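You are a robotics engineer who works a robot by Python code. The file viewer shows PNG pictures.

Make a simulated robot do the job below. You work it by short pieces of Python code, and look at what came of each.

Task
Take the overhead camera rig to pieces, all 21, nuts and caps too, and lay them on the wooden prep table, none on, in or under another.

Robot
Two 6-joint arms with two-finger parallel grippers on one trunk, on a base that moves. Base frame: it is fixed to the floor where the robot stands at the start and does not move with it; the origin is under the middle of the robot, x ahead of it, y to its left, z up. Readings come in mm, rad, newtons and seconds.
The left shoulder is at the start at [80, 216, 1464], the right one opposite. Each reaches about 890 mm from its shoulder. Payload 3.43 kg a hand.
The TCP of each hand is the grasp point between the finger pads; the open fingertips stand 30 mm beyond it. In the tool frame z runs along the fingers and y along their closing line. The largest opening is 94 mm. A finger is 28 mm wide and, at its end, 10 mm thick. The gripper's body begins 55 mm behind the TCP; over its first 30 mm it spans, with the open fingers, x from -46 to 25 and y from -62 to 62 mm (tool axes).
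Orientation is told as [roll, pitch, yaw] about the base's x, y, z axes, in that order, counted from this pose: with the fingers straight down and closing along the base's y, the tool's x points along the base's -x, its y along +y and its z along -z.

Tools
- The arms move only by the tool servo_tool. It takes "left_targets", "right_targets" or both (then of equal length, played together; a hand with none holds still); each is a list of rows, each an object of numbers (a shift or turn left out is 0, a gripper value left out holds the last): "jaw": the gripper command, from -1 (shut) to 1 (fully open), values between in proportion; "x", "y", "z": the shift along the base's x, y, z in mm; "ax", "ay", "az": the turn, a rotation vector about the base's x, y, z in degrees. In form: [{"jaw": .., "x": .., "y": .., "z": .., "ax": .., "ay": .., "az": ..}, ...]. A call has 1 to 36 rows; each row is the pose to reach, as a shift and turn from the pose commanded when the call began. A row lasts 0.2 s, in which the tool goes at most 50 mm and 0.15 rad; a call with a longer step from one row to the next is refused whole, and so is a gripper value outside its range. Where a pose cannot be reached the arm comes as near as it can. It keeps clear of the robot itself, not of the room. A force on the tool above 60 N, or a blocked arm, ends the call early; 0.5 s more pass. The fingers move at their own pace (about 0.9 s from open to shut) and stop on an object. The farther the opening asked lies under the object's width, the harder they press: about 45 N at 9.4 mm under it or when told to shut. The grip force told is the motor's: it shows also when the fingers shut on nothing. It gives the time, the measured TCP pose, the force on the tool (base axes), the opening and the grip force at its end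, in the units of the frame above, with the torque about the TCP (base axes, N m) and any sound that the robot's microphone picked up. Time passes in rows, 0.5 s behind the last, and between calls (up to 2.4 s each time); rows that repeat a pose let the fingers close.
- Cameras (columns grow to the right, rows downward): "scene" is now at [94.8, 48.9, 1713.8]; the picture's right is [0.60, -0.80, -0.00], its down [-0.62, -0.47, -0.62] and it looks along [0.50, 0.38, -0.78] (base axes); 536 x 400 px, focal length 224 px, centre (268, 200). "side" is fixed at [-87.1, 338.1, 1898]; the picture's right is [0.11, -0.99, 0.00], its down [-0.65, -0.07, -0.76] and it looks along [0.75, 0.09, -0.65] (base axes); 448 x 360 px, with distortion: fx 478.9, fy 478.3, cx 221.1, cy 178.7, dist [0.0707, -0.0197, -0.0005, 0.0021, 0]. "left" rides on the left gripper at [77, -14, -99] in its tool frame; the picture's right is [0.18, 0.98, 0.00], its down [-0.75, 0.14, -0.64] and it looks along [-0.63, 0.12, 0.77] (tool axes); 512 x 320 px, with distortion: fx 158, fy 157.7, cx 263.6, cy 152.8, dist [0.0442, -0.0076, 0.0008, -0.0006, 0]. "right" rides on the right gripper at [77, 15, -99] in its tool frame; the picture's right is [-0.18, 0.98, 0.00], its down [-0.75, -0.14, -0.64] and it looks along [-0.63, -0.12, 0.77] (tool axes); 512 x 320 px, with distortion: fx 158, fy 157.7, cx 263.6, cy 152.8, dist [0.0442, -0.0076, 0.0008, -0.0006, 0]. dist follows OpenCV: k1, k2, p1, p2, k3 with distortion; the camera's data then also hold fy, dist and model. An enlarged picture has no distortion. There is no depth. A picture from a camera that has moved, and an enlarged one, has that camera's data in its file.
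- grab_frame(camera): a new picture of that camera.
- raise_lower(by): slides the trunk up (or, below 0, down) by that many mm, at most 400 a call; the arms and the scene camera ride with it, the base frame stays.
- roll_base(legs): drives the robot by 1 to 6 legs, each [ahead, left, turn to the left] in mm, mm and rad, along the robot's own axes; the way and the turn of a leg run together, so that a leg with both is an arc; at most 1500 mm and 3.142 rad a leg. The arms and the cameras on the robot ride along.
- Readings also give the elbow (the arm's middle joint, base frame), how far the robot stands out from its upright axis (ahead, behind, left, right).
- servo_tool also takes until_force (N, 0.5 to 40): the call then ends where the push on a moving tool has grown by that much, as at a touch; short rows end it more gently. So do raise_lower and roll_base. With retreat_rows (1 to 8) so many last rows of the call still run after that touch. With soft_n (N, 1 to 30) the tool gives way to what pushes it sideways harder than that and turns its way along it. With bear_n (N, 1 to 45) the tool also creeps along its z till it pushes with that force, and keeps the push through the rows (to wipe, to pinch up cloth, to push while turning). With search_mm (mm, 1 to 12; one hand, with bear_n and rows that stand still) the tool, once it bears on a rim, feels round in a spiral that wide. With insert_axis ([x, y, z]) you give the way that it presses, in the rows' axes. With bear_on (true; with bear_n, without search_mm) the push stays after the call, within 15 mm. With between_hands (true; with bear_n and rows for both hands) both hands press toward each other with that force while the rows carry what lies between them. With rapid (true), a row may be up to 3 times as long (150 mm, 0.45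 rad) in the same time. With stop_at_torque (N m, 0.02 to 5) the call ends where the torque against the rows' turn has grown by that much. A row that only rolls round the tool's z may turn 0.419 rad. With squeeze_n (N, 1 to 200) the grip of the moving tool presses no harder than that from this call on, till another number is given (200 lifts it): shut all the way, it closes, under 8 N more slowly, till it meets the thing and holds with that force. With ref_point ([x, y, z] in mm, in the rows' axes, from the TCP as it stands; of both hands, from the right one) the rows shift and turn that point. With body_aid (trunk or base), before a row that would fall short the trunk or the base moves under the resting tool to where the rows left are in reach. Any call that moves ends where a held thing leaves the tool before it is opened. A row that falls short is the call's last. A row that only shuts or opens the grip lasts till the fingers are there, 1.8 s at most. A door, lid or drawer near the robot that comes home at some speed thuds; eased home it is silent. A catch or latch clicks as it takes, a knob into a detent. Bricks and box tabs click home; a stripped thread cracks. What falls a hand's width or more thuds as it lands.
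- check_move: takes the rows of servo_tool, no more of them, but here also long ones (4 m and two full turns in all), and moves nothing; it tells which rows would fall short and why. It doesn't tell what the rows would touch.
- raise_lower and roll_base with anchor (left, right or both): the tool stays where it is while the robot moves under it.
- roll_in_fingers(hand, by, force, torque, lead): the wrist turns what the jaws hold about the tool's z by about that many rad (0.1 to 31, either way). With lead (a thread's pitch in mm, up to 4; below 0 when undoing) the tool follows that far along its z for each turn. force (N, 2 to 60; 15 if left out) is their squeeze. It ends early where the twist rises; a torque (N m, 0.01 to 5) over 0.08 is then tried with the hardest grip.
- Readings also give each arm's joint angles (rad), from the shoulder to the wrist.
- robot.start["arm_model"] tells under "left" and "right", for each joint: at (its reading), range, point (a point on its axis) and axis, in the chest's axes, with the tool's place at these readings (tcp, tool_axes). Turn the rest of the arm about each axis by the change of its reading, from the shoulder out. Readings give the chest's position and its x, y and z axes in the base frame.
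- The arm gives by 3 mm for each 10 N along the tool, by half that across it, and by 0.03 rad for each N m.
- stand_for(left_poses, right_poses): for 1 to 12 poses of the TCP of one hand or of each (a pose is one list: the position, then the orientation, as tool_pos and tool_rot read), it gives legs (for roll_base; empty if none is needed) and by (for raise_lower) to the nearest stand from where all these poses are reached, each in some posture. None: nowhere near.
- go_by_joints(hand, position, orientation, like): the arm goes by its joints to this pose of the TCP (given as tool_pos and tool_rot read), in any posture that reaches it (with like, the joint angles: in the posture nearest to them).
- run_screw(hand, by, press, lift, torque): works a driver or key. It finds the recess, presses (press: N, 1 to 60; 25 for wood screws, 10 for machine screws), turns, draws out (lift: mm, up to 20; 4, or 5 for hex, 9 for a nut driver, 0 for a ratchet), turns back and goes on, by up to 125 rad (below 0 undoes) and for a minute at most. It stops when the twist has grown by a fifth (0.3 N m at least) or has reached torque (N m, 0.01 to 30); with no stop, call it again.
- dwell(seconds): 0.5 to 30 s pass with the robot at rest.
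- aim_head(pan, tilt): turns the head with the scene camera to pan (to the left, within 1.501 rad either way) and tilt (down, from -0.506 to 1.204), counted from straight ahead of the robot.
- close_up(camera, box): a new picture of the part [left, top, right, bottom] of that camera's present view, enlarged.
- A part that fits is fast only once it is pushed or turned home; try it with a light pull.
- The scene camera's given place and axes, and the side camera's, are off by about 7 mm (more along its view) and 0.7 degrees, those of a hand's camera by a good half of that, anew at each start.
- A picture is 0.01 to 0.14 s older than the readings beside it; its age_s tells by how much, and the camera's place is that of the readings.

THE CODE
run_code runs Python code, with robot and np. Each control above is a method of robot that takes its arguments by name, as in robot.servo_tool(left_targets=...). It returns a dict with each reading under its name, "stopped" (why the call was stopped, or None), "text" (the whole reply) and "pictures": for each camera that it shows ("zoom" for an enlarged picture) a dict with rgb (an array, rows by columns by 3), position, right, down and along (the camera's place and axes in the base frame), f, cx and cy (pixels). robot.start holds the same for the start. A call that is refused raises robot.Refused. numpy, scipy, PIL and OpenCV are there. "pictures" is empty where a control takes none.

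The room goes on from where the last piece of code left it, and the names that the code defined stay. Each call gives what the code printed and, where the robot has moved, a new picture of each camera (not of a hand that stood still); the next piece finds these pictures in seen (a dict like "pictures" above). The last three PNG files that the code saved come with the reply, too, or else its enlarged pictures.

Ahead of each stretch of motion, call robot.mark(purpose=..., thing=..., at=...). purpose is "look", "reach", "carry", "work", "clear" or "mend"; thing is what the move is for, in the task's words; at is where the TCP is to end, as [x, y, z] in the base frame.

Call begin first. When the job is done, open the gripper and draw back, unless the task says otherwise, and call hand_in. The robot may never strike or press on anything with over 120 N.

Request:
begin()

```text
The code runs in /workdir/runs/start0.
t: 0.0
left_tool_pos: [465.9, 372.2, 1000.1]
left_tool_rot: [0.0, 0.0, 0.001]
left_wrist_force: [0.2, 0.2, 0.4]
left_wrist_torque: [0.0, -0.02, -0.02]
left_gripper_width: 93.9
left_grip_force: 0.1
left_joint angles: [0.384, 0.202, 0.0, 1.765, 0.0, -1.967, -0.384]
left_elbow: [180.9, 255.1, 1114.0]
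right_tool_pos: [385.4, -63.6, 1000.1]
right_tool_rot: [0.003, -0.003, -0.003]
right_wrist_force: [0.4, 0.1, 0.2]
right_wrist_torque: [0.0, -0.03, 0.01]
right_gripper_width: 94.2
right_grip_force: 0.0
right_joint angles: [-0.461, -0.002, 0.0, 2.016, 0.002, -2.011, 0.463]
right_elbow: [110.8, -198.5, 1098.6]
trunk travel left (down, up): [-795.0, 45.0]
robot x, y, heading: [-2.6, 1.5, -0.001]
stands out: [516.0, 332.0, 434.0, 309.0]
chest position: [0.8, 0.7, 1463.6]
chest axes: [[1.0, 0.0, -0.0002], [0.0, 1.0, -0.0001], [0.0002, 0.0001, 1.0]]
head pan, tilt: [0.648, 0.895]
at 0 s; pictures: scene, right, left, side
```

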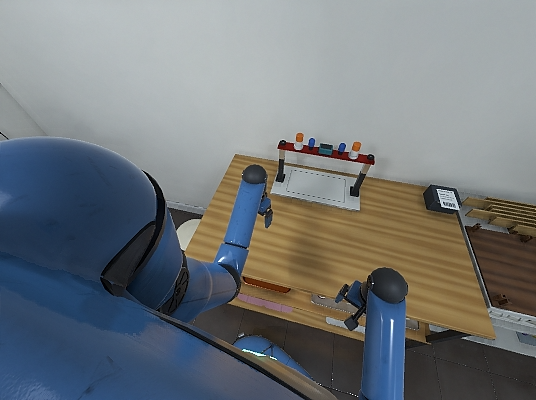

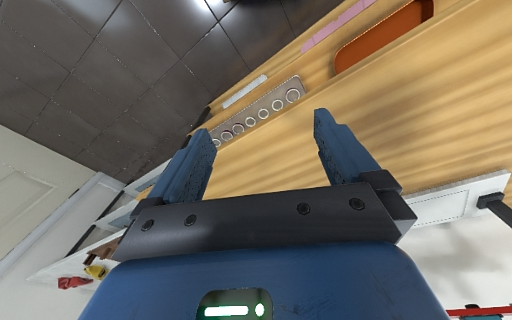

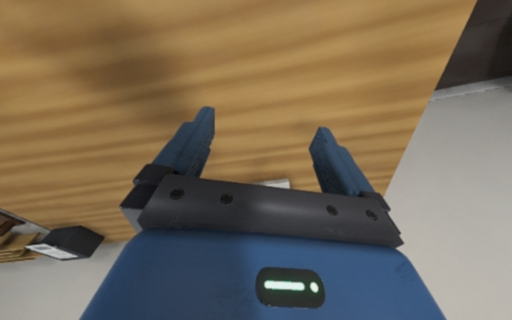

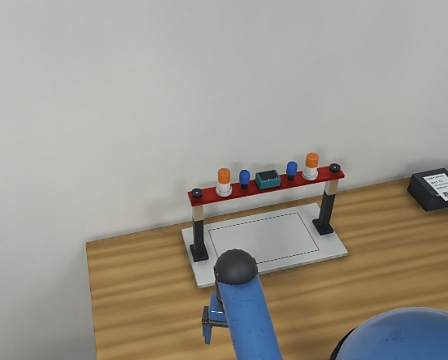

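```python
import json
print(robot.start.keys())
print(robot.start['arm_model'])
from PIL import Image
def save(p,name,scale=1):
    im=Image.fromarray(p['rgb'])
    if scale!=1: im=im.resize((int(im.width*scale),int(im.height*scale)),Image.LANCZOS)
    im.save(name)
def meta(p): return {k:v for k,v in p.items() if k!='rgb'}
r=robot.close_up(camera='side',box=[170,135,360,295])
z=r['pictures']['zoom'];print(meta(z),z['rgb'].shape);save(z,'a.png')
r=robot.close_up(camera='scene',box=[260,120,390,220])
z=r['pictures']['zoom'];print(meta(z),z['rgb'].shape);save(z,'b.png')
```

```text
dict_keys(['stopped', 'text', 't', 'left_tool_pos', 'left_tool_rot', 'left_wrist_force', 'left_wrist_torque', 'left_gripper_width', 'left_grip_force', 'left_joint angles', 'left_elbow', 'right_tool_pos', 'right_tool_rot', 'right_wrist_force', 'right_wrist_torque', 'right_gripper_width', 'right_grip_force', 'right_joint angles', 'right_elbow', 'trunk travel left (down, up)', 'robot x, y, heading', 'stands out', 'chest position', 'chest axes', 'head pan, tilt', 'pictures', 'arm_model'])
{'left': {'at': [0.38467, 0.20263, 0.0, 1.76505, 0.0, -1.96768, -0.38467], 'range': [[-1.8675, 1.8675], [-1.15192, 2.16421], [0.0, 0.0], [0.03491, 2.56563], [-2.86234, 2.86234], [-2.00713, 2.00713], [-3.00197, 3.00197]], 'point': [[79.7, 215.5, 102.1], [79.7, 215.5, 0.2], [100.0, 223.8, -106.3], [181.0, 256.5, -347.3], [281.1, 297.1, -342.1], [465.7, 371.8, -258.6], [465.7, 371.8, -328.6]], 'axis': [[-0.0002, -0.0001, 1.0], [0.3753, -0.9269, 0.0], [0.0, 0.0, 0.0], [0.3753, -0.9269, 0.0], [-0.8548, -0.3461, -0.3868], [0.3753, -0.9269, 0.0], [-0.0002, -0.0001, 1.0]], 'slides': [False, False, False, False, False, False, False], 'tcp': [465.8, 371.8, -463.6], 'tool_axes': [[-1.0, 0.0, -0.0002], [0.0, 1.0, 0.0001], [0.0002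, 0.0001, -1.0]]}, 'right': {'at': [-0.46094, -0.00157, 0.0, 2.01586, 0.00105, -2.00992, 0.46269], 'range': [[-1.8675, 1.8675], [-1.15192, 2.16421], [0.0, 0.0], [0.03491, 2.56563], [-2.86234, 2.86234], [-2.00713, 2.00713], [-3.00197, 3.00197]], 'point': [[79.7, -215.7, 102.1], [79.7, -215.7, 0.2], [79.6, -215.8, -108.5], [112.5, -199.5, -362.3], [208.9, -151.6, -352.1], [383.5, -64.8, -259.4], [383.8, -64.6, -329.4]], 'axis': [[0.0002, 0.0001, -1.0], [0.4448, -0.8956, 0.0], [0.0, 0.0, 0.0], [0.4448, -0.8956, 0.0], [0.8089, 0.4017, 0.4293], [0.4452, -0.8954, -0.0009], [0.0037, 0.0028, -1.0]], 'slides': [False, False, False, False, False, False, False], 'tcp': [384.3, -64.2, -464.4], 'tool_axes': [[-1.0, 0.0013, -0.0037], [0.0013, 1.0, 0.0029], [0.0037, 0.0028, -1.0]]}}
{'position': array([ -87.1,  338.1, 1898. ]), 'right': array([ 0.1129, -0.9936,  0.    ]), 'down': array([-0.6486, -0.0737, -0.7575]), 'along': array([ 0.7527,  0.0855, -0.6528]), 'f': 1075.0, 'cx': 126.5, 'cy': 98.0, 'age_s': 0.038} (358, 448, 3)
{'position': array([  94.8,   48.9, 1713.8]), 'right': array([ 6.034e-01, -7.974e-01, -1.000e-04]), 'down': array([-0.6225, -0.471 , -0.625 ]), 'along': array([ 0.4984,  0.3772, -0.7806]), 'f': 898.2, 'cx': 40.0, 'cy': 320.0, 'age_s': 0.041} (400, 536, 3)
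at 0 s; pictures: a.png, b.png
```

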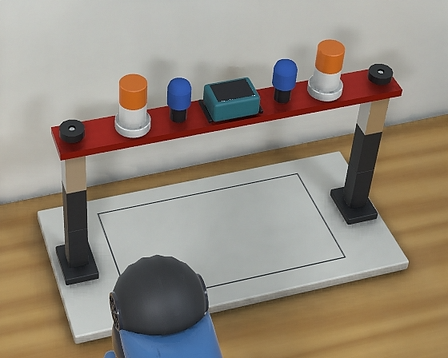

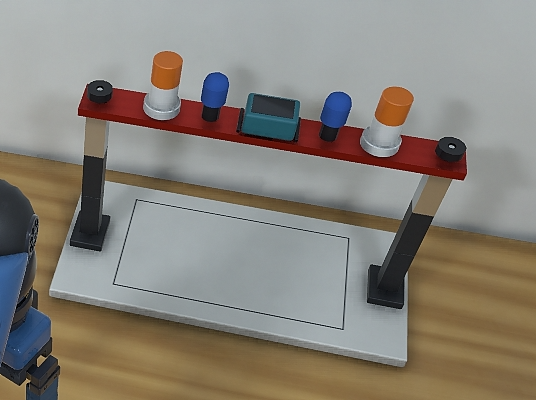

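```python
def zoom(cam,box,name=None,scale=2):
    r=robot.close_up(camera=cam,box=box)
    z=r['pictures']['zoom']
    if name: save(z,name,scale)
    return z
S1=zoom('side',[180,155,255,215],'a.png')
S2=zoom('side',[230,150,305,210],'b.png')
S3=zoom('side',[280,142,355,202],'c.png')
```

```text
at 0 s; pictures: a.png, b.png, c.png
```

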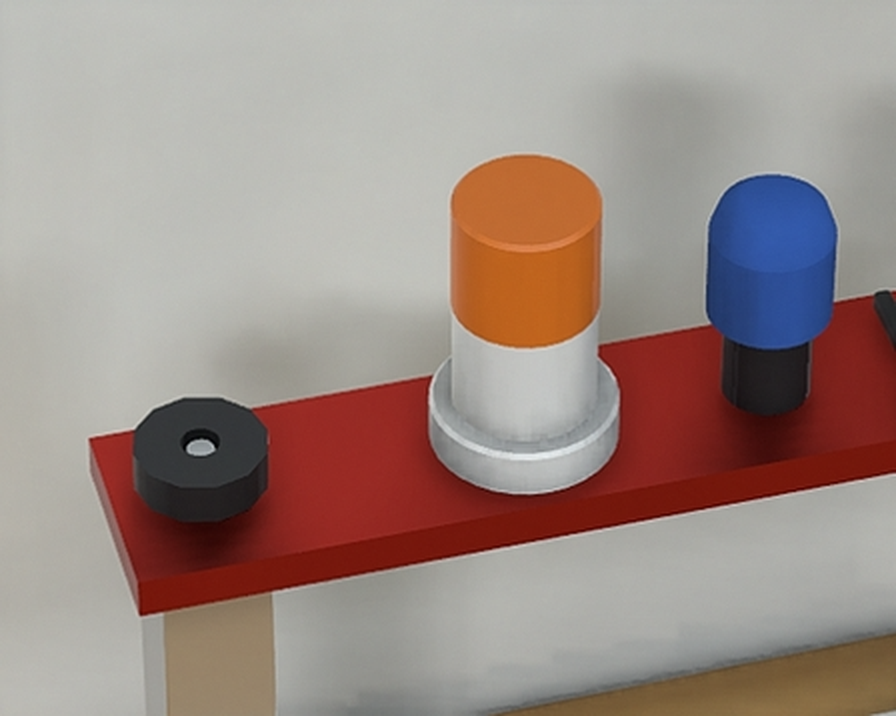

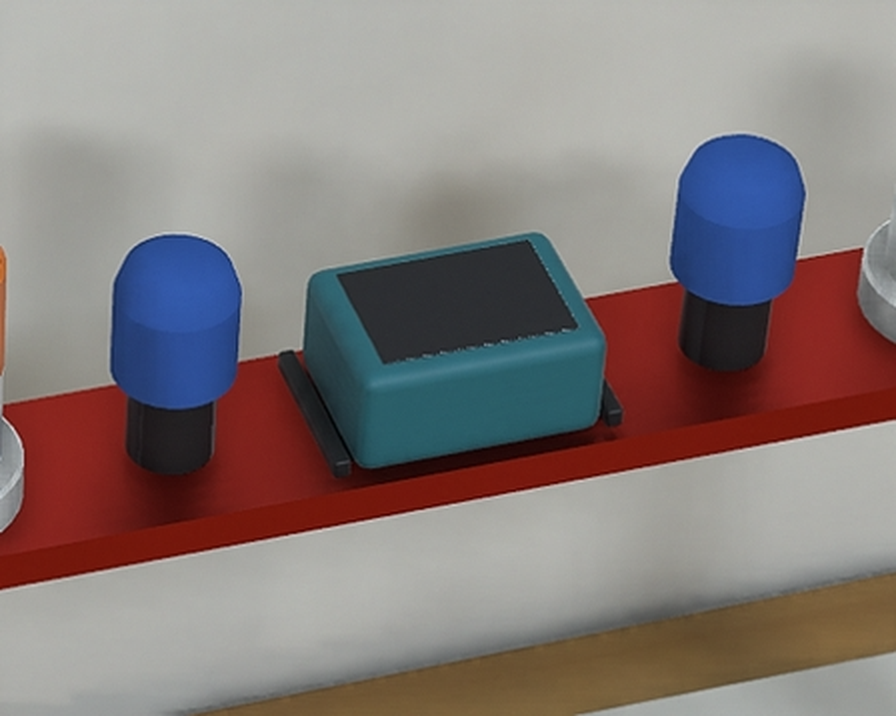

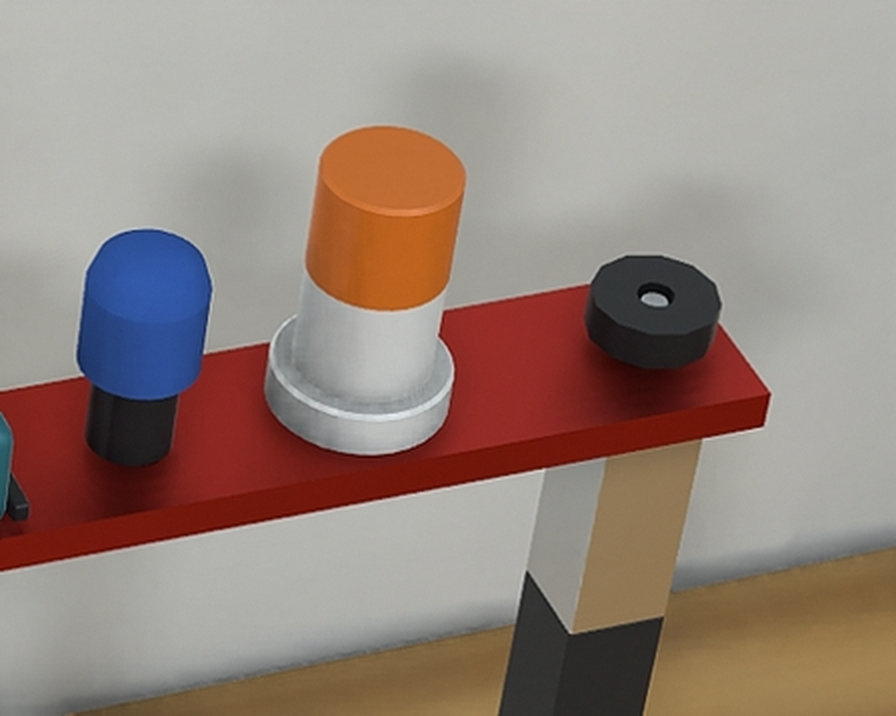

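```python
S4=zoom('side',[160,195,260,275],'a.png')
S5=zoom('side',[275,170,375,250],'b.png')
C1=zoom('scene',[265,125,345,185],'c.png')
```

```text
at 0 s; pictures: a.png, b.png, c.png
```

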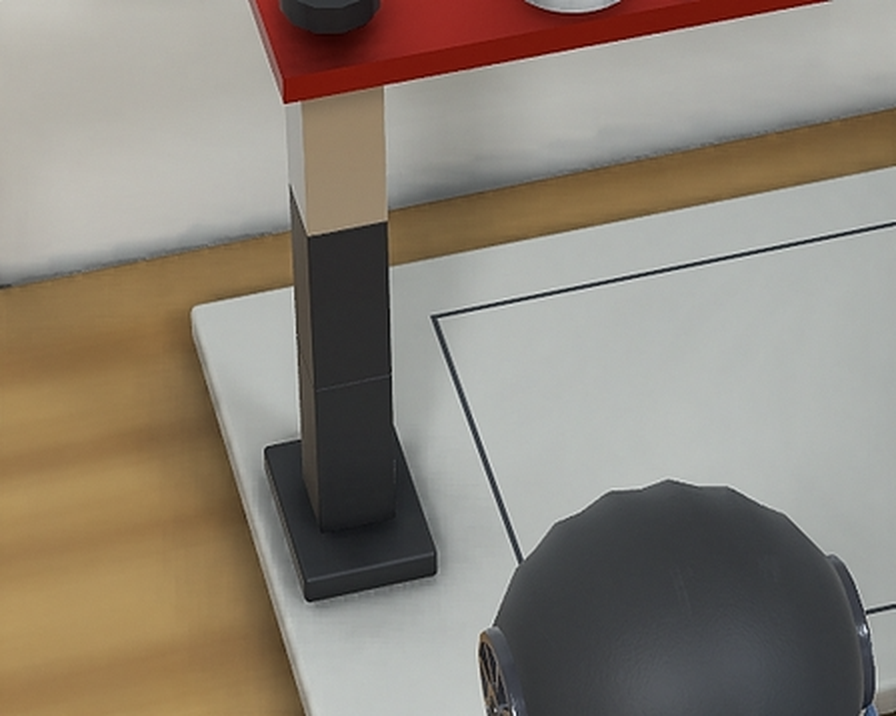

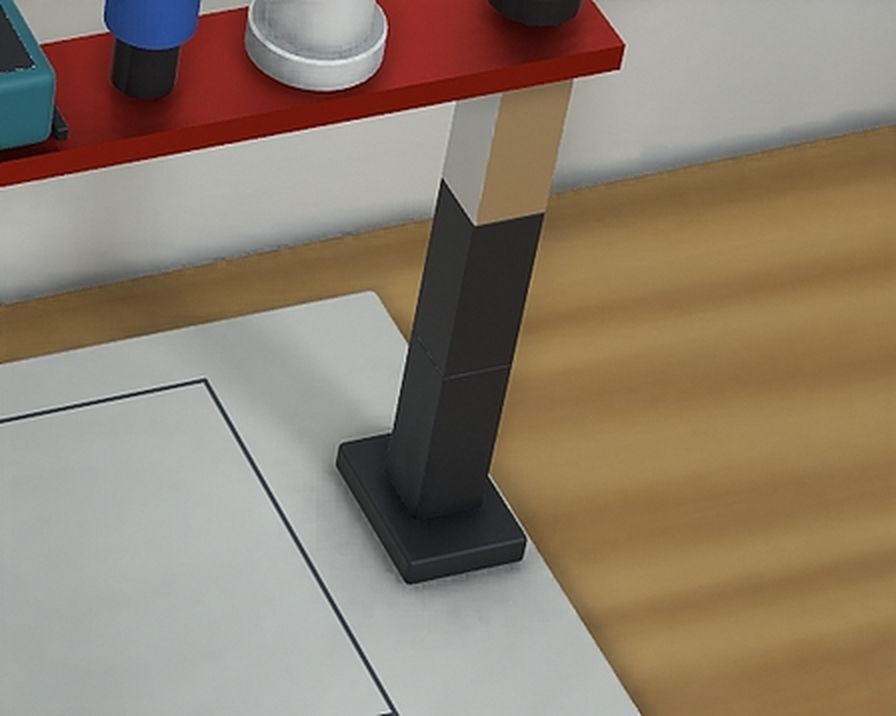

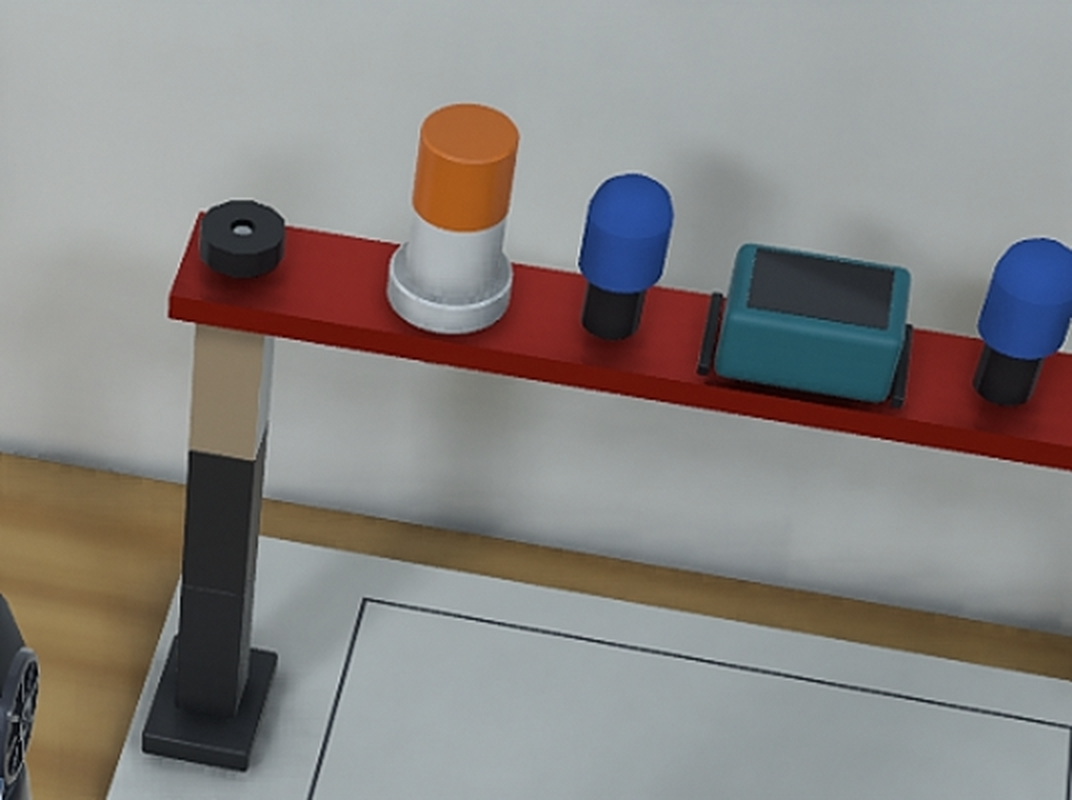

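```python
Z=zoom('scene',[415,175,475,220],'a.png')
Z=zoom('side',[388,160,448,215],'b.png')
C0=zoom('scene',[170,110,536,383],'c.png')
```

```text
at 0 s; pictures: a.png, b.png, c.png
```

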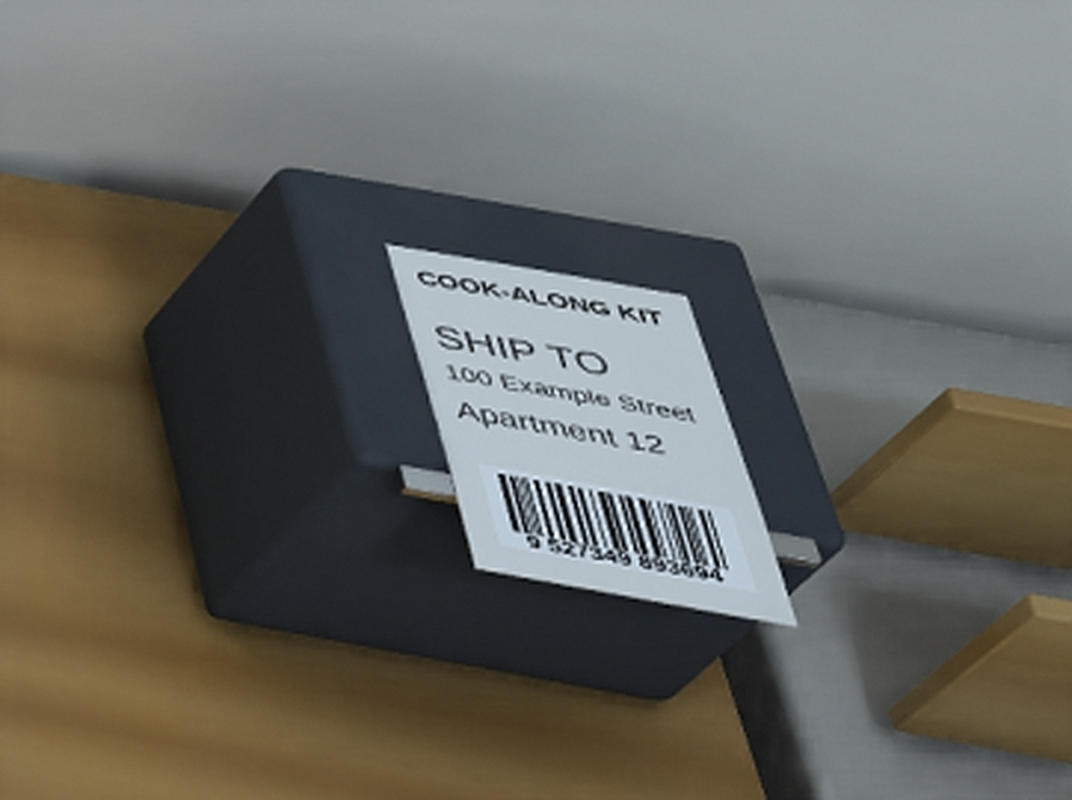

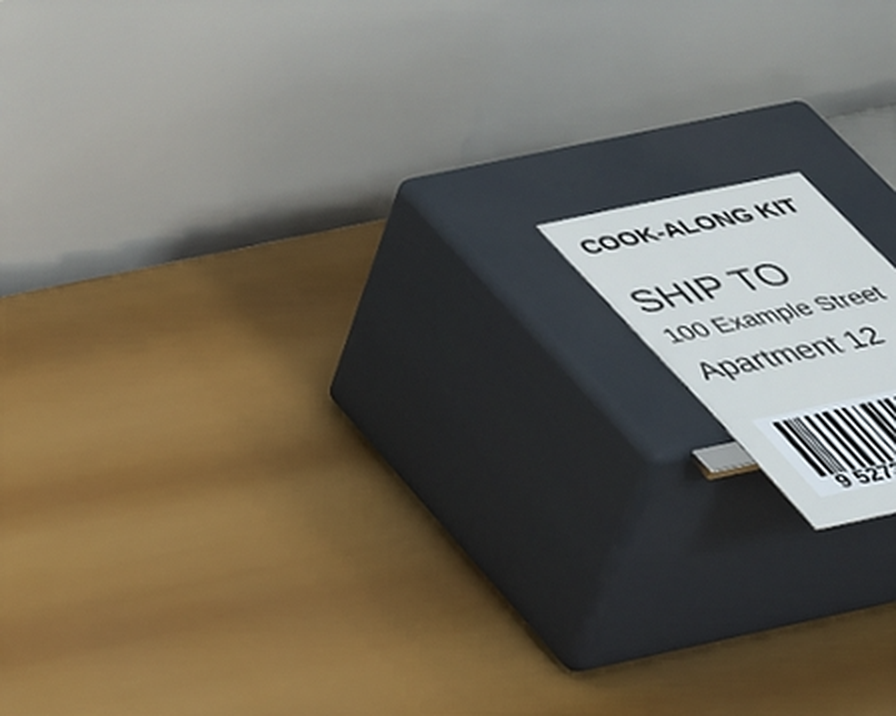

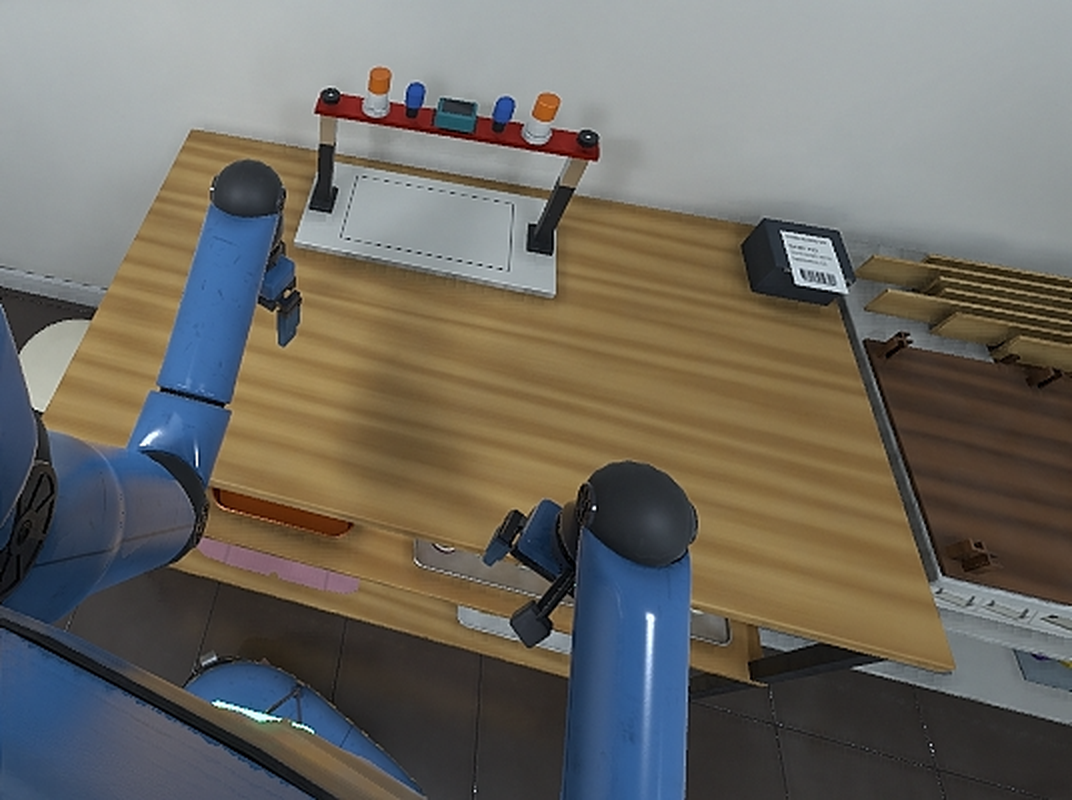

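```python
C2=zoom('scene',[310,135,390,195],'a.png')
C3=zoom('scene',[305,165,385,225],'b.png')
C4=zoom('scene',[255,155,335,215],'c.png')
import cv2
def ray(p,u,v):
    if 'dist' in p and p['dist'] is not None:
        K=np.array([[p['f'],0,p['cx']],[0,p.get('fy',p['f']),p['cy']],[0,0,1]])
        x,y=cv2.undistortPoints(np.array([[[u,v]]],float),K,np.array(p['dist'],float))[0,0]
    else:
        x=(u-p['cx'])/p['f'];y=(v-p['cy'])/p['f']
    d=np.array(p['right'])*x+np.array(p['down'])*y+np.array(p['along'])
    return np.array(p['position'],float),d/np.linalg.norm(d)
def r2(p,u,v,s=2): return ray(p,u/s,v/s)
def tri(*rays):
    A=np.zeros((3,3));b=np.zeros(3)
    for o,d in rays:
        M=np.eye(3)-np.outer(d,d);A+=M;b+=M@o
    X=np.linalg.solve(A,b)
    return X.round(1),[round(float(np.linalg.norm(np.cross(X-o,d))),1) for o,d in rays]
def onz(r,z):
    o,d=r;return (o+d*(z-o[2])/d[2]).round(1)
def proj(p,X):
    X=np.atleast_2d(np.array(X,float))-np.array(p['position'])
    c=np.stack([X@np.array(p['right']),X@np.array(p['down']),X@np.array(p['along'])],1)
    if 'dist' in p and p['dist'] is not None:
        K=np.array([[p['f'],0,p['cx']],[0,p.get('fy',p['f']),p['cy']],[0,0,1]])
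        return cv2.projectPoints(c,np.zeros(3),np.zeros(3),K,np.array(p['dist'],float))[0][:,0]
    return np.stack([c[:,0]/c[:,2]*p['f']+p['cx'],c[:,1]/c[:,2]*p['f']+p['cy']],1)
for n,a,b in [('FLtop',(139,582),(170,294)),('FLbot',(140,615),(168,317)),('BL',(90,438),(199,212)),('nutL',(200,440),(242,226)),('orL',(526,202),(469,132))]:
    print(n,tri(r2(S1,*a),r2(C1,*b)))
print(meta(robot.start['pictures']['left']))
print(meta(robot.start['pictures']['right']))
```

```text
FLtop (array([ 771.6,  509.5, 1068.9]), [4.5, 4.5])
FLbot (array([ 771.2,  509.7, 1059.4]), [4.4, 4.4])
BL (array([ 813. ,  526.8, 1070.3]), [4.3, 4.3])
nutL (array([ 799.8,  500.3, 1084.3]), [4.2, 4.2])
orL (array([ 826.3,  433.6, 1134.8]), [4.5, 4.5])
{'position': array([ 388.6,  357.7, 1097.9]), 'right': array([-1.832e-01,  9.831e-01, -7.000e-04]), 'down': array([0.7544, 0.141 , 0.6411]), 'along': array([ 0.6303,  0.117 , -0.7675]), 'f': 158.0, 'cx': 263.6, 'cy': 152.8, 'fy': 157.7, 'dist': array([ 0.0442, -0.0076,  0.0008, -0.0006,  0.    ]), 'model': 'radial', 'age_s': 0.044}
{'position': array([ 306.9,  -51.6, 1097.4]), 'right': array([0.1865, 0.9825, 0.0037]), 'down': array([ 0.7516, -0.1451,  0.6434]), 'along': array([ 0.6327, -0.1172, -0.7655]), 'f': 158.0, 'cx': 263.6, 'cy': 152.8, 'fy': 157.7, 'dist': array([ 0.0442, -0.0076,  0.0008, -0.0006,  0.    ]), 'model': 'radial', 'age_s': 0.044}
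at 0 s; pictures: a.png, b.png, c.png
```

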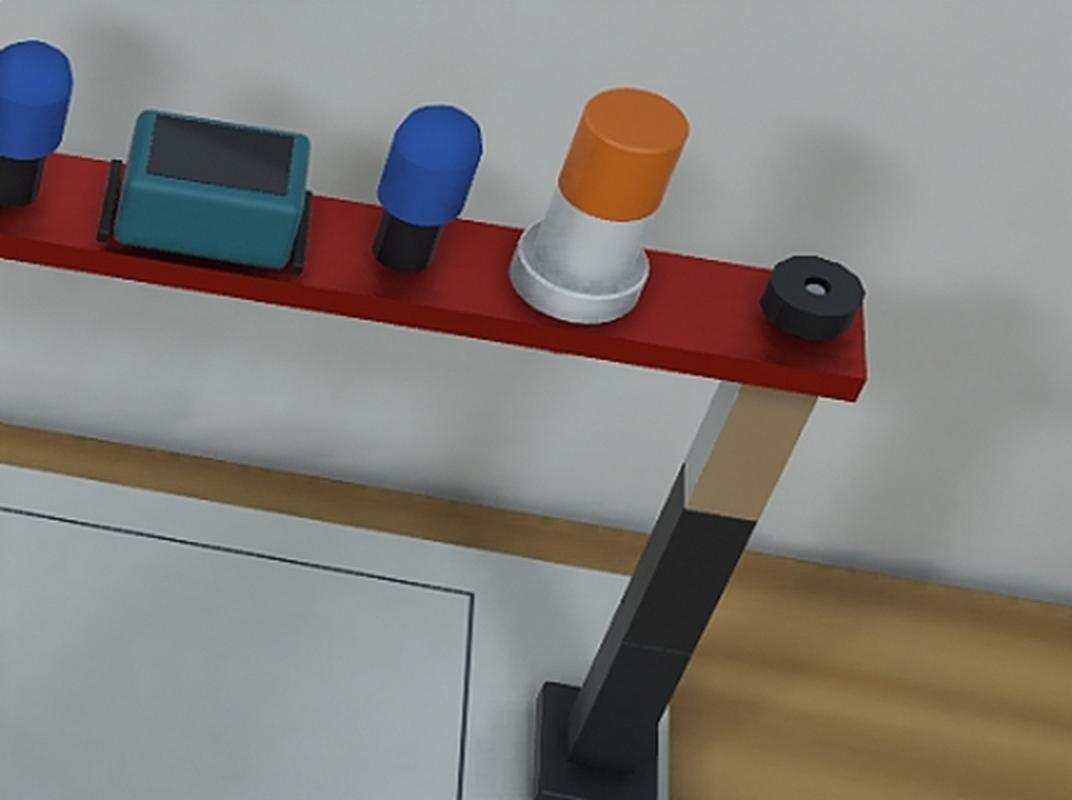

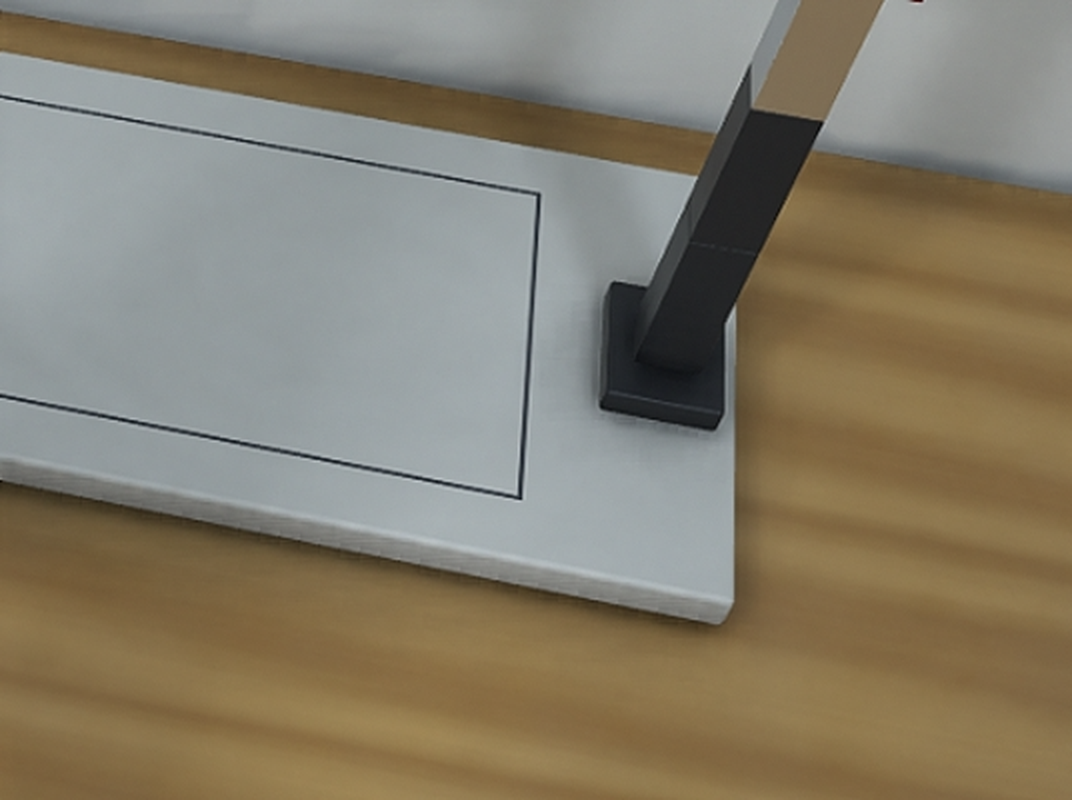

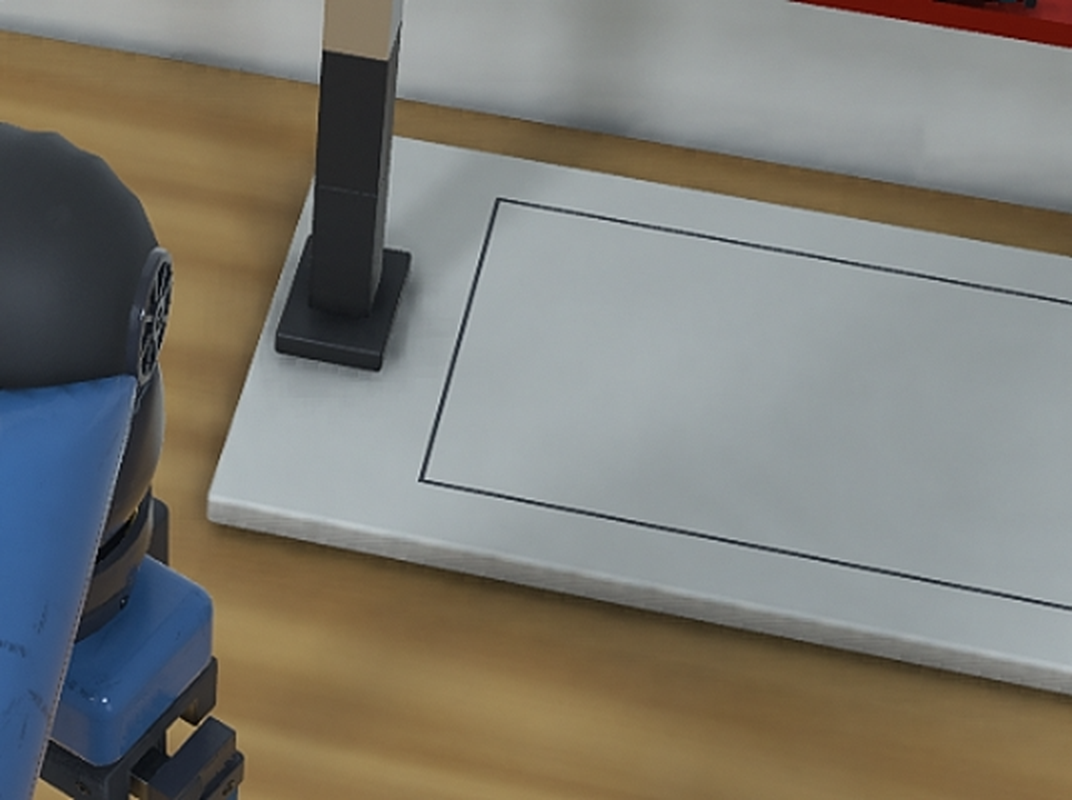

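```python
S6=zoom('side',[270,215,370,295],'a.png')
S7=zoom('side',[60,200,260,360],'b.png')
corr=[('FLtop',S1,(139,582),C1,(170,294)),('FLbot',S1,(140,615),C1,(168,317)),('BL',S1,(90,438),C1,(199,212)),('nutL',S1,(200,440),C1,(242,226)),('orL',S1,(526,202),C1,(469,132)),
('FRtop',S3,(770,394),C2,(866,377)),('FRbot',S3,(765,427),C2,(856,402)),('nutR',S3,(656,293),C2,(817,286)),('orR',S3,(392,170),C2,(636,119)),
('scrBL',S2,(338,274),C2,(156,117)),('scrBR',S2,(529,240),C2,(294,136)),('scrFL',S2,(386,364),C2,(146,174)),('scrFR',S2,(579,329),C2,(288,196)),
('pR_tanFL',S5,(476,225),C2,(686,510)),('pR_tanFR',S5,(544,213),C2,(756,521)),('pR_midFL',S5,(443,377),C2,(624,642)),('pR_midFR',S5,(511,366),C2,(692,653)),
('pL_tanFL',S4,(307,236),C1,(189,450)),('pL_tanFR',S4,(387,222),C1,(256,459)),('pL_midFL',S4,(315,389),C1,(183,587)),('pL_midFR',S4,(391,376),C1,(246,595)),
('rectBL',S4,(433,317),C4,(498,199)),('rectBR',S5,(205,380),C3,(539,194)),('footL_FL',S4,(305,600),C4,(276,351)),('footR_FL',S5,(407,583),C3,(600,408))]
for n,p,a,q,b in corr: print(n,tri(r2(p,*a),r2(q,*b)))
ZR=zoom('right',[380,140,512,320],'c.png')
```

```text
FLtop (array([ 771.6,  509.5, 1068.9]), [4.5, 4.5])
FLbot (array([ 771.2,  509.7, 1059.4]), [4.4, 4.4])
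BL (array([ 813. ,  526.8, 1070.3]), [4.3, 4.3])
nutL (array([ 799.8,  500.3, 1084.3]), [4.2, 4.2])
orL (array([ 826.3,  433.6, 1134.8]), [4.5, 4.5])
FRtop (array([ 927.1,  120.5, 1070.7]), [5.3, 5.3])
FRbot (array([ 927.9,  119.8, 1060. ]), [5.1, 5.1])
nutR (array([ 942.3,  146.9, 1084.4]), [4.7, 4.7])
orR (array([ 915.6,  212.7, 1134.7]), [4.9, 4.9])
scrBL (array([ 877. ,  349.5, 1096.7]), [4.2, 4.2])
scrBR (array([ 893. ,  308.2, 1097.8]), [4.8, 4.8])
scrFL (array([ 848.4,  337.6, 1096.8]), [4.5, 4.5])
scrFR (array([ 866.9,  296.5, 1095.5]), [5.0, 5.0])
pR_tanFL (array([928.7, 153.3, 991.9]), [4.9, 4.9])
pR_tanFR (array([935.2, 132.1, 993.8]), [5.3, 5.3])
pR_midFL (array([930.4, 154.1, 923.9]), [5.1, 5.1])
pR_midFR (array([936.2, 132.4, 926.5]), [5.8, 5.8])
pL_tanFL (array([785.8, 508. , 991.2]), [4.3, 4.3])
pL_tanFR (array([794.8, 485.4, 991.7]), [5.1, 5.1])
pL_midFL (array([787.3, 508.4, 922.6]), [4.1, 4.1])
pL_midFR (array([796. , 486.1, 923.3]), [5.2, 5.2])
rectBL (array([890.3, 487.1, 849. ]), [5.0, 5.0])
rectBR (array([995.9, 222.3, 851. ]), [5.6, 5.6])
footL_FL (array([768.7, 511.6, 845.5]), [4.5, 4.5])
footR_FL (array([910.2, 156.6, 848.2]), [5.3, 5.3])
at 0 s; pictures: a.png, b.png, c.png
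```

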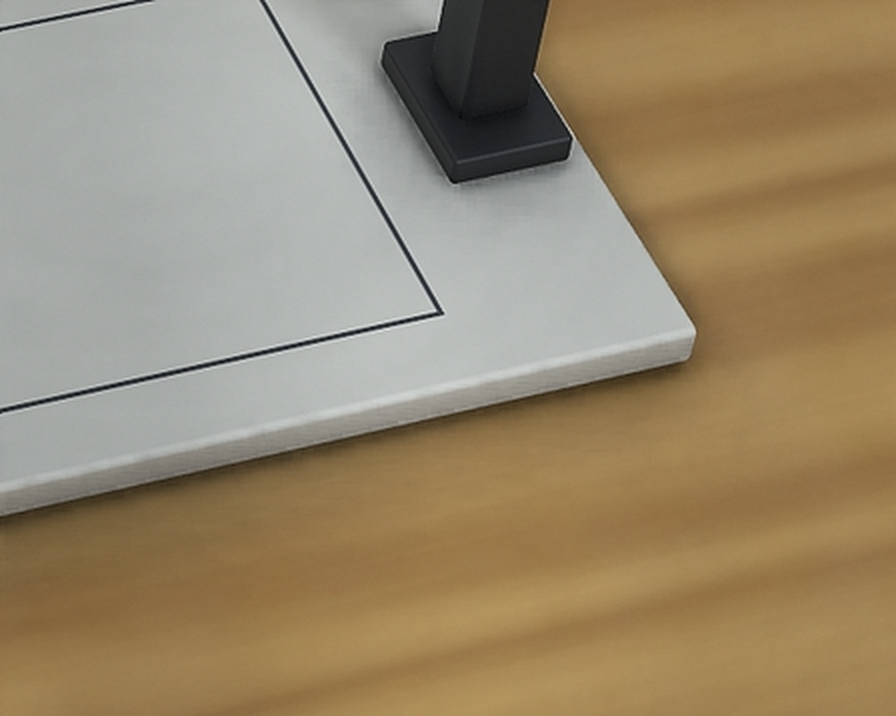

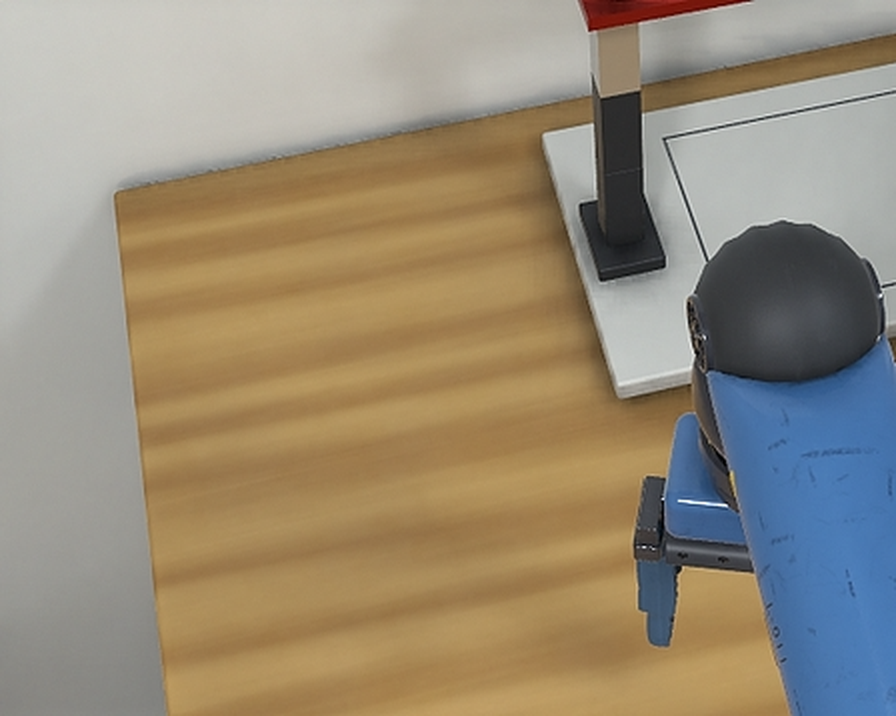

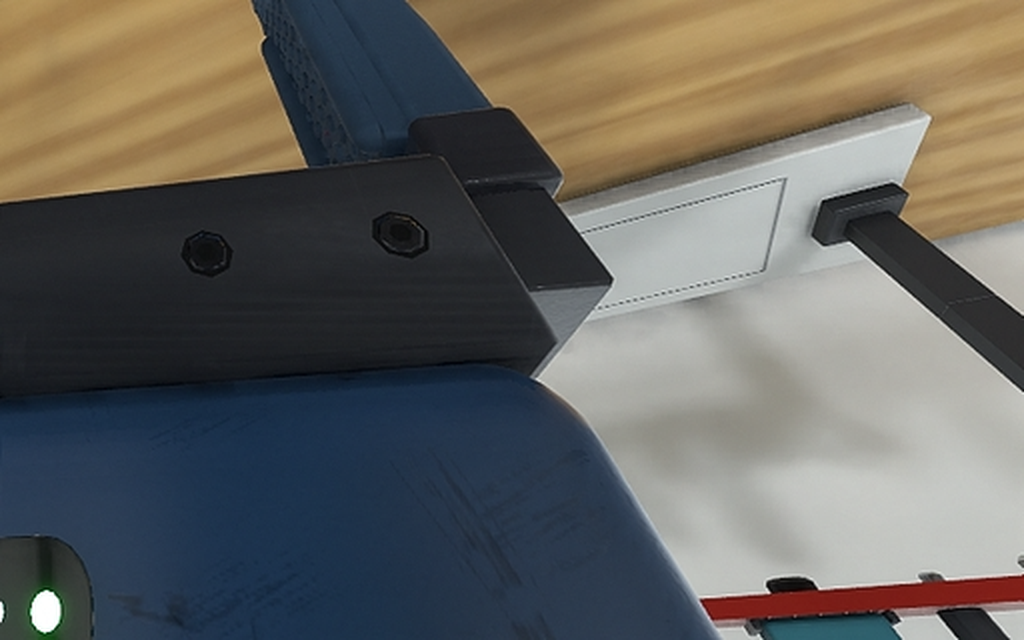

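```python
ZR2=zoom('right',[432,280,512,320])
Image.fromarray(ZR2['rgb'][::-1,::-1]).resize((1024,640),Image.LANCZOS).save('a.png')
print(meta(ZR2))
print('rectBL',tri(r2(S4,433,317),r2(C4,498,199),r2(ZR,766,270)))
print('rectFL',tri(r2(C4,420,481),r2(ZR,786,178)))
print('rectFR',tri(r2(C3,521,498),r2(S6,442,313)))
print('plateFRtop',tri(r2(C3,733,602),r2(S6,695,330)),'bot',tri(r2(C3,723,625),r2(S6,690,360)))
print('plateFLtop',tri(r2(C4,209,497),r2(S7,617,386),r2(ZR,931,118)),'bot',tri(r2(C4,209,519),r2(S7,619,399),r2(ZR,910,102)))
print('tableBL',tri(r2(C0,190,130),r2(S7,116,191)))
for n,a in [('BL',(190,130)),('FR',(955,667)),('front',(215,480)),('left',(48,412)),('right',(838,305)),('back',(745,225))]:
    print(n,onz(r2(C0,*a),832))
```

```text
{'position': array([ 306.9,  -51.6, 1097.4]), 'right': array([0.1865, 0.9825, 0.0037]), 'down': array([ 0.7516, -0.1451,  0.6434]), 'along': array([ 0.6327, -0.1172, -0.7655]), 'f': 1085.4, 'cx': -1094.2, 'cy': -791.9, 'age_s': 0.044}
rectBL (array([919.5, 494.9, 819. ]), [6.9, 8.4, 4.5])
rectFL (array([782.6, 443.5, 809.8]), [3.2, 3.2])
rectFR (array([855.7, 161.9, 844.8]), [5.4, 5.4])
plateFRtop (array([860.3,  81.1, 841.9]), [5.4, 5.4]) bot (array([860.2,  80.3, 827.9]), [5.8, 5.8])
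plateFLtop (array([714.9, 496.1, 815.5]), [7.2, 7.1, 5.4]) bot (array([714.5, 495.8, 801.9]), [7.5, 6.7, 4.3])
tableBL (array([808.5, 837.2, 840. ]), [2.4, 2.4])
BL [818.2 846.  832. ]
FR [ 647.6 -497.8  832. ]
front [298.4 325.8 832. ]
left [227.6 585.6 832. ]
right [1132.7 -295.8  832. ]
back [1227.4 -129.4  832. ]
at 0 s; pictures: a.png
```

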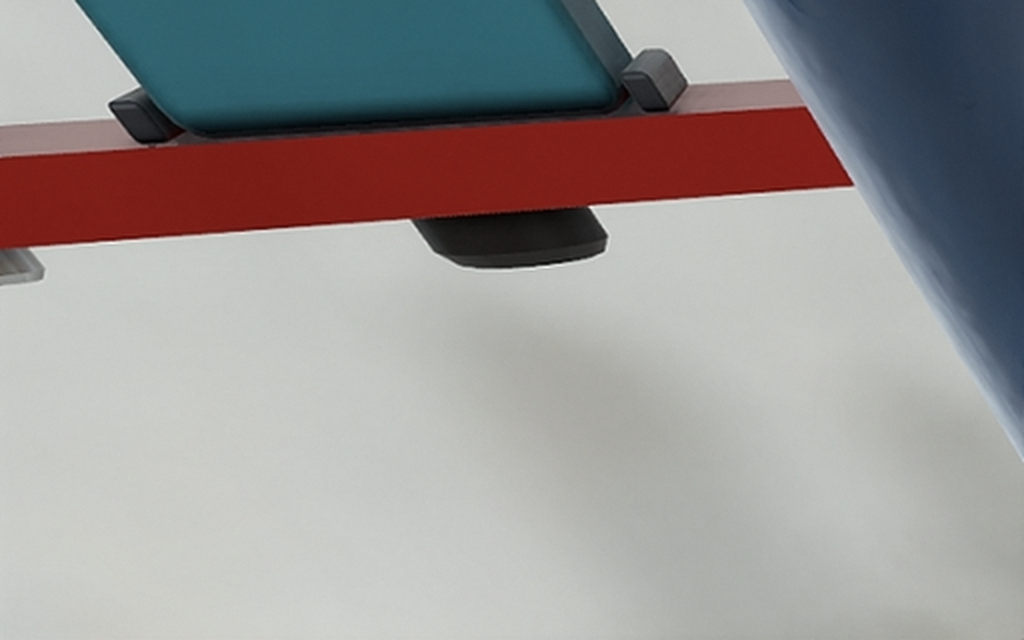

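```python
ZR3=zoom('right',[470,290,512,320])
Image.fromarray(ZR3['rgb'][::-1,::-1]).resize((1024,640),Image.LANCZOS).save('a.png')
ZR4=zoom('right',[420,160,512,230],'b.png')
ZL1=zoom('left',[230,160,310,210],'c.png')
```

```text
at 0 s; pictures: a.png, b.png, c.png
```

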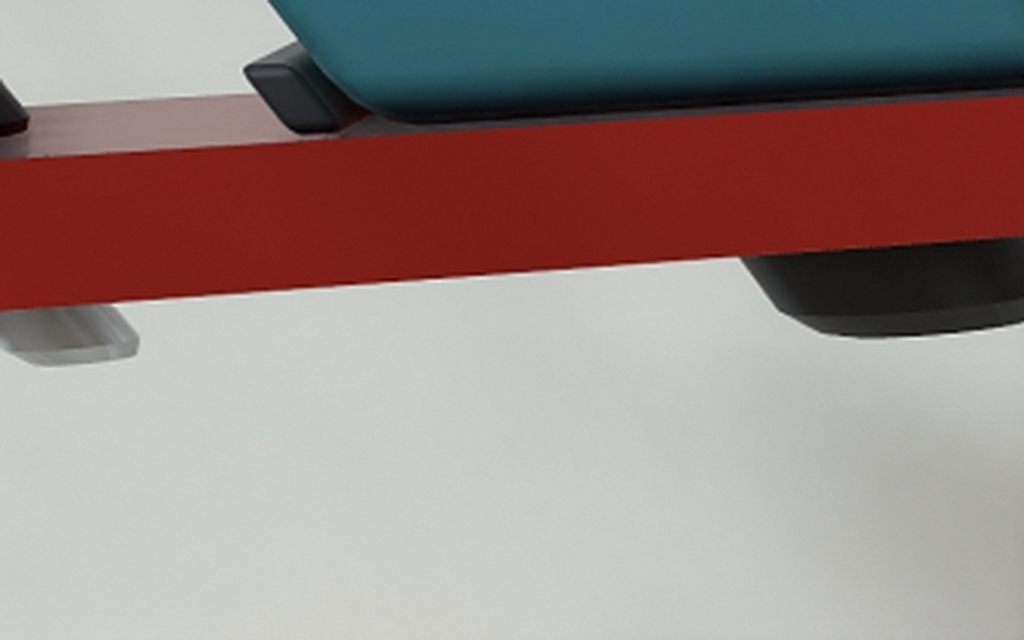

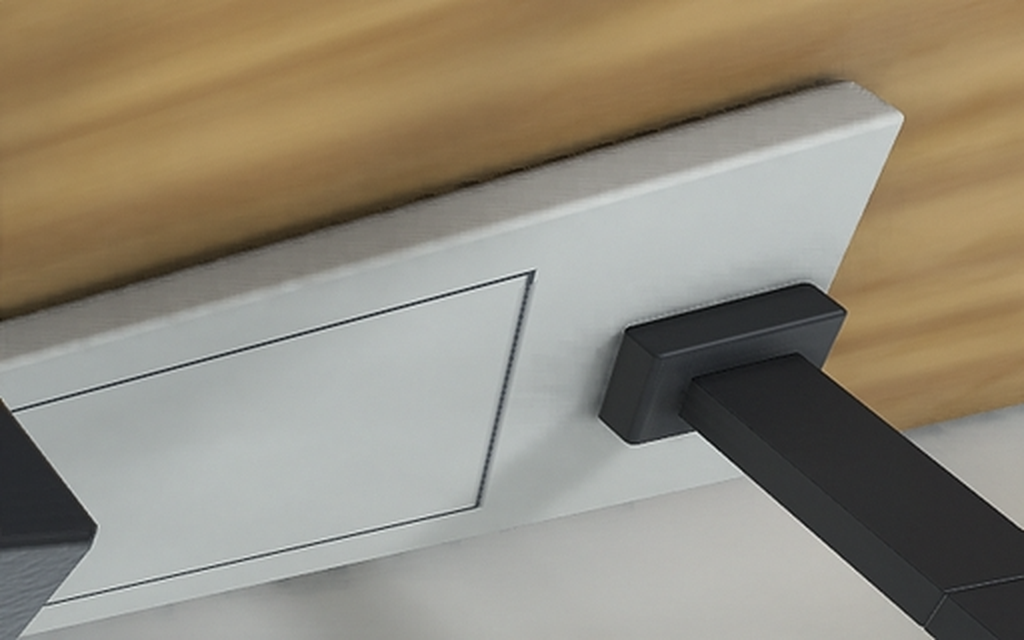

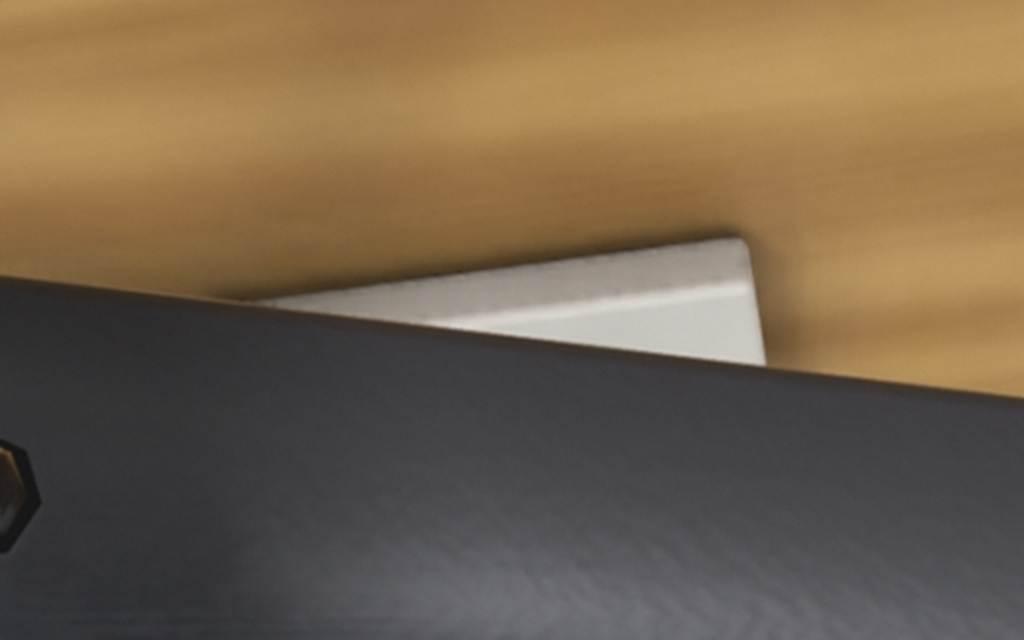

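```python
th=np.radians(21.8);U=np.array([np.cos(th),np.sin(th),0]);V=np.array([-np.sin(th),np.cos(th),0])
def uv(X): return np.array([X@U,X@V,X[2]]).round(1)
C5=zoom('scene',[200,260,380,395],'a.png')
C6=zoom('scene',[340,260,520,395],'b.png')
ZR5=zoom('right',[120,0,400,150],'c.png')
for z in (0,200,300,400):
    print(z,[uv(onz(r2(C0,*a),z)) for a in [(235,657),(300,680),(370,730),(420,790)]])
print(robot.stand_for(left_poses=[[820,508,1060,0,0,th],[820,508,1130,0,0,th],[820,508,880,0,0,th]],right_poses=[[962,155,1060,0,0,th],[962,155,880,0,0,th]]))
print(robot.stand_for(left_poses=[[820,508,1060,0,0,th]],right_poses=[[962,155,1060,0,0,th]]))
```

```text
0 [array([301.8, 185.6,   0. ]), array([297.8,  32.9,   0. ]), array([ 249.6, -133.7,    0. ]), array([ 178.2, -250.6,    0. ])]
200 [array([279. , 165.1, 200. ]), array([275.4,  30.3, 200. ]), array([ 232.8, -116.9,  200. ]), array([ 169.8, -220.2,  200. ])]
300 [array([267.6, 154.9, 300. ]), array([264.2,  28.9, 300. ]), array([ 224.5, -108.5,  300. ]), array([ 165.5, -204.9,  300. ])]
400 [array([256.1, 144.6, 400. ]), array([253.1,  27.6, 400. ]), array([ 216.2, -100.1,  400. ]), array([ 161.4, -189.7,  400. ])]
{'stopped': None, 'text': 'legs: None\nby: None', 'legs': None, 'by': None, 'pictures': {}}
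{'stopped': None, 'text': 'legs: None\nby: None', 'legs': None, 'by': None, 'pictures': {}}
at 0 s; pictures: scene, side, a.png, b.png, c.png
```

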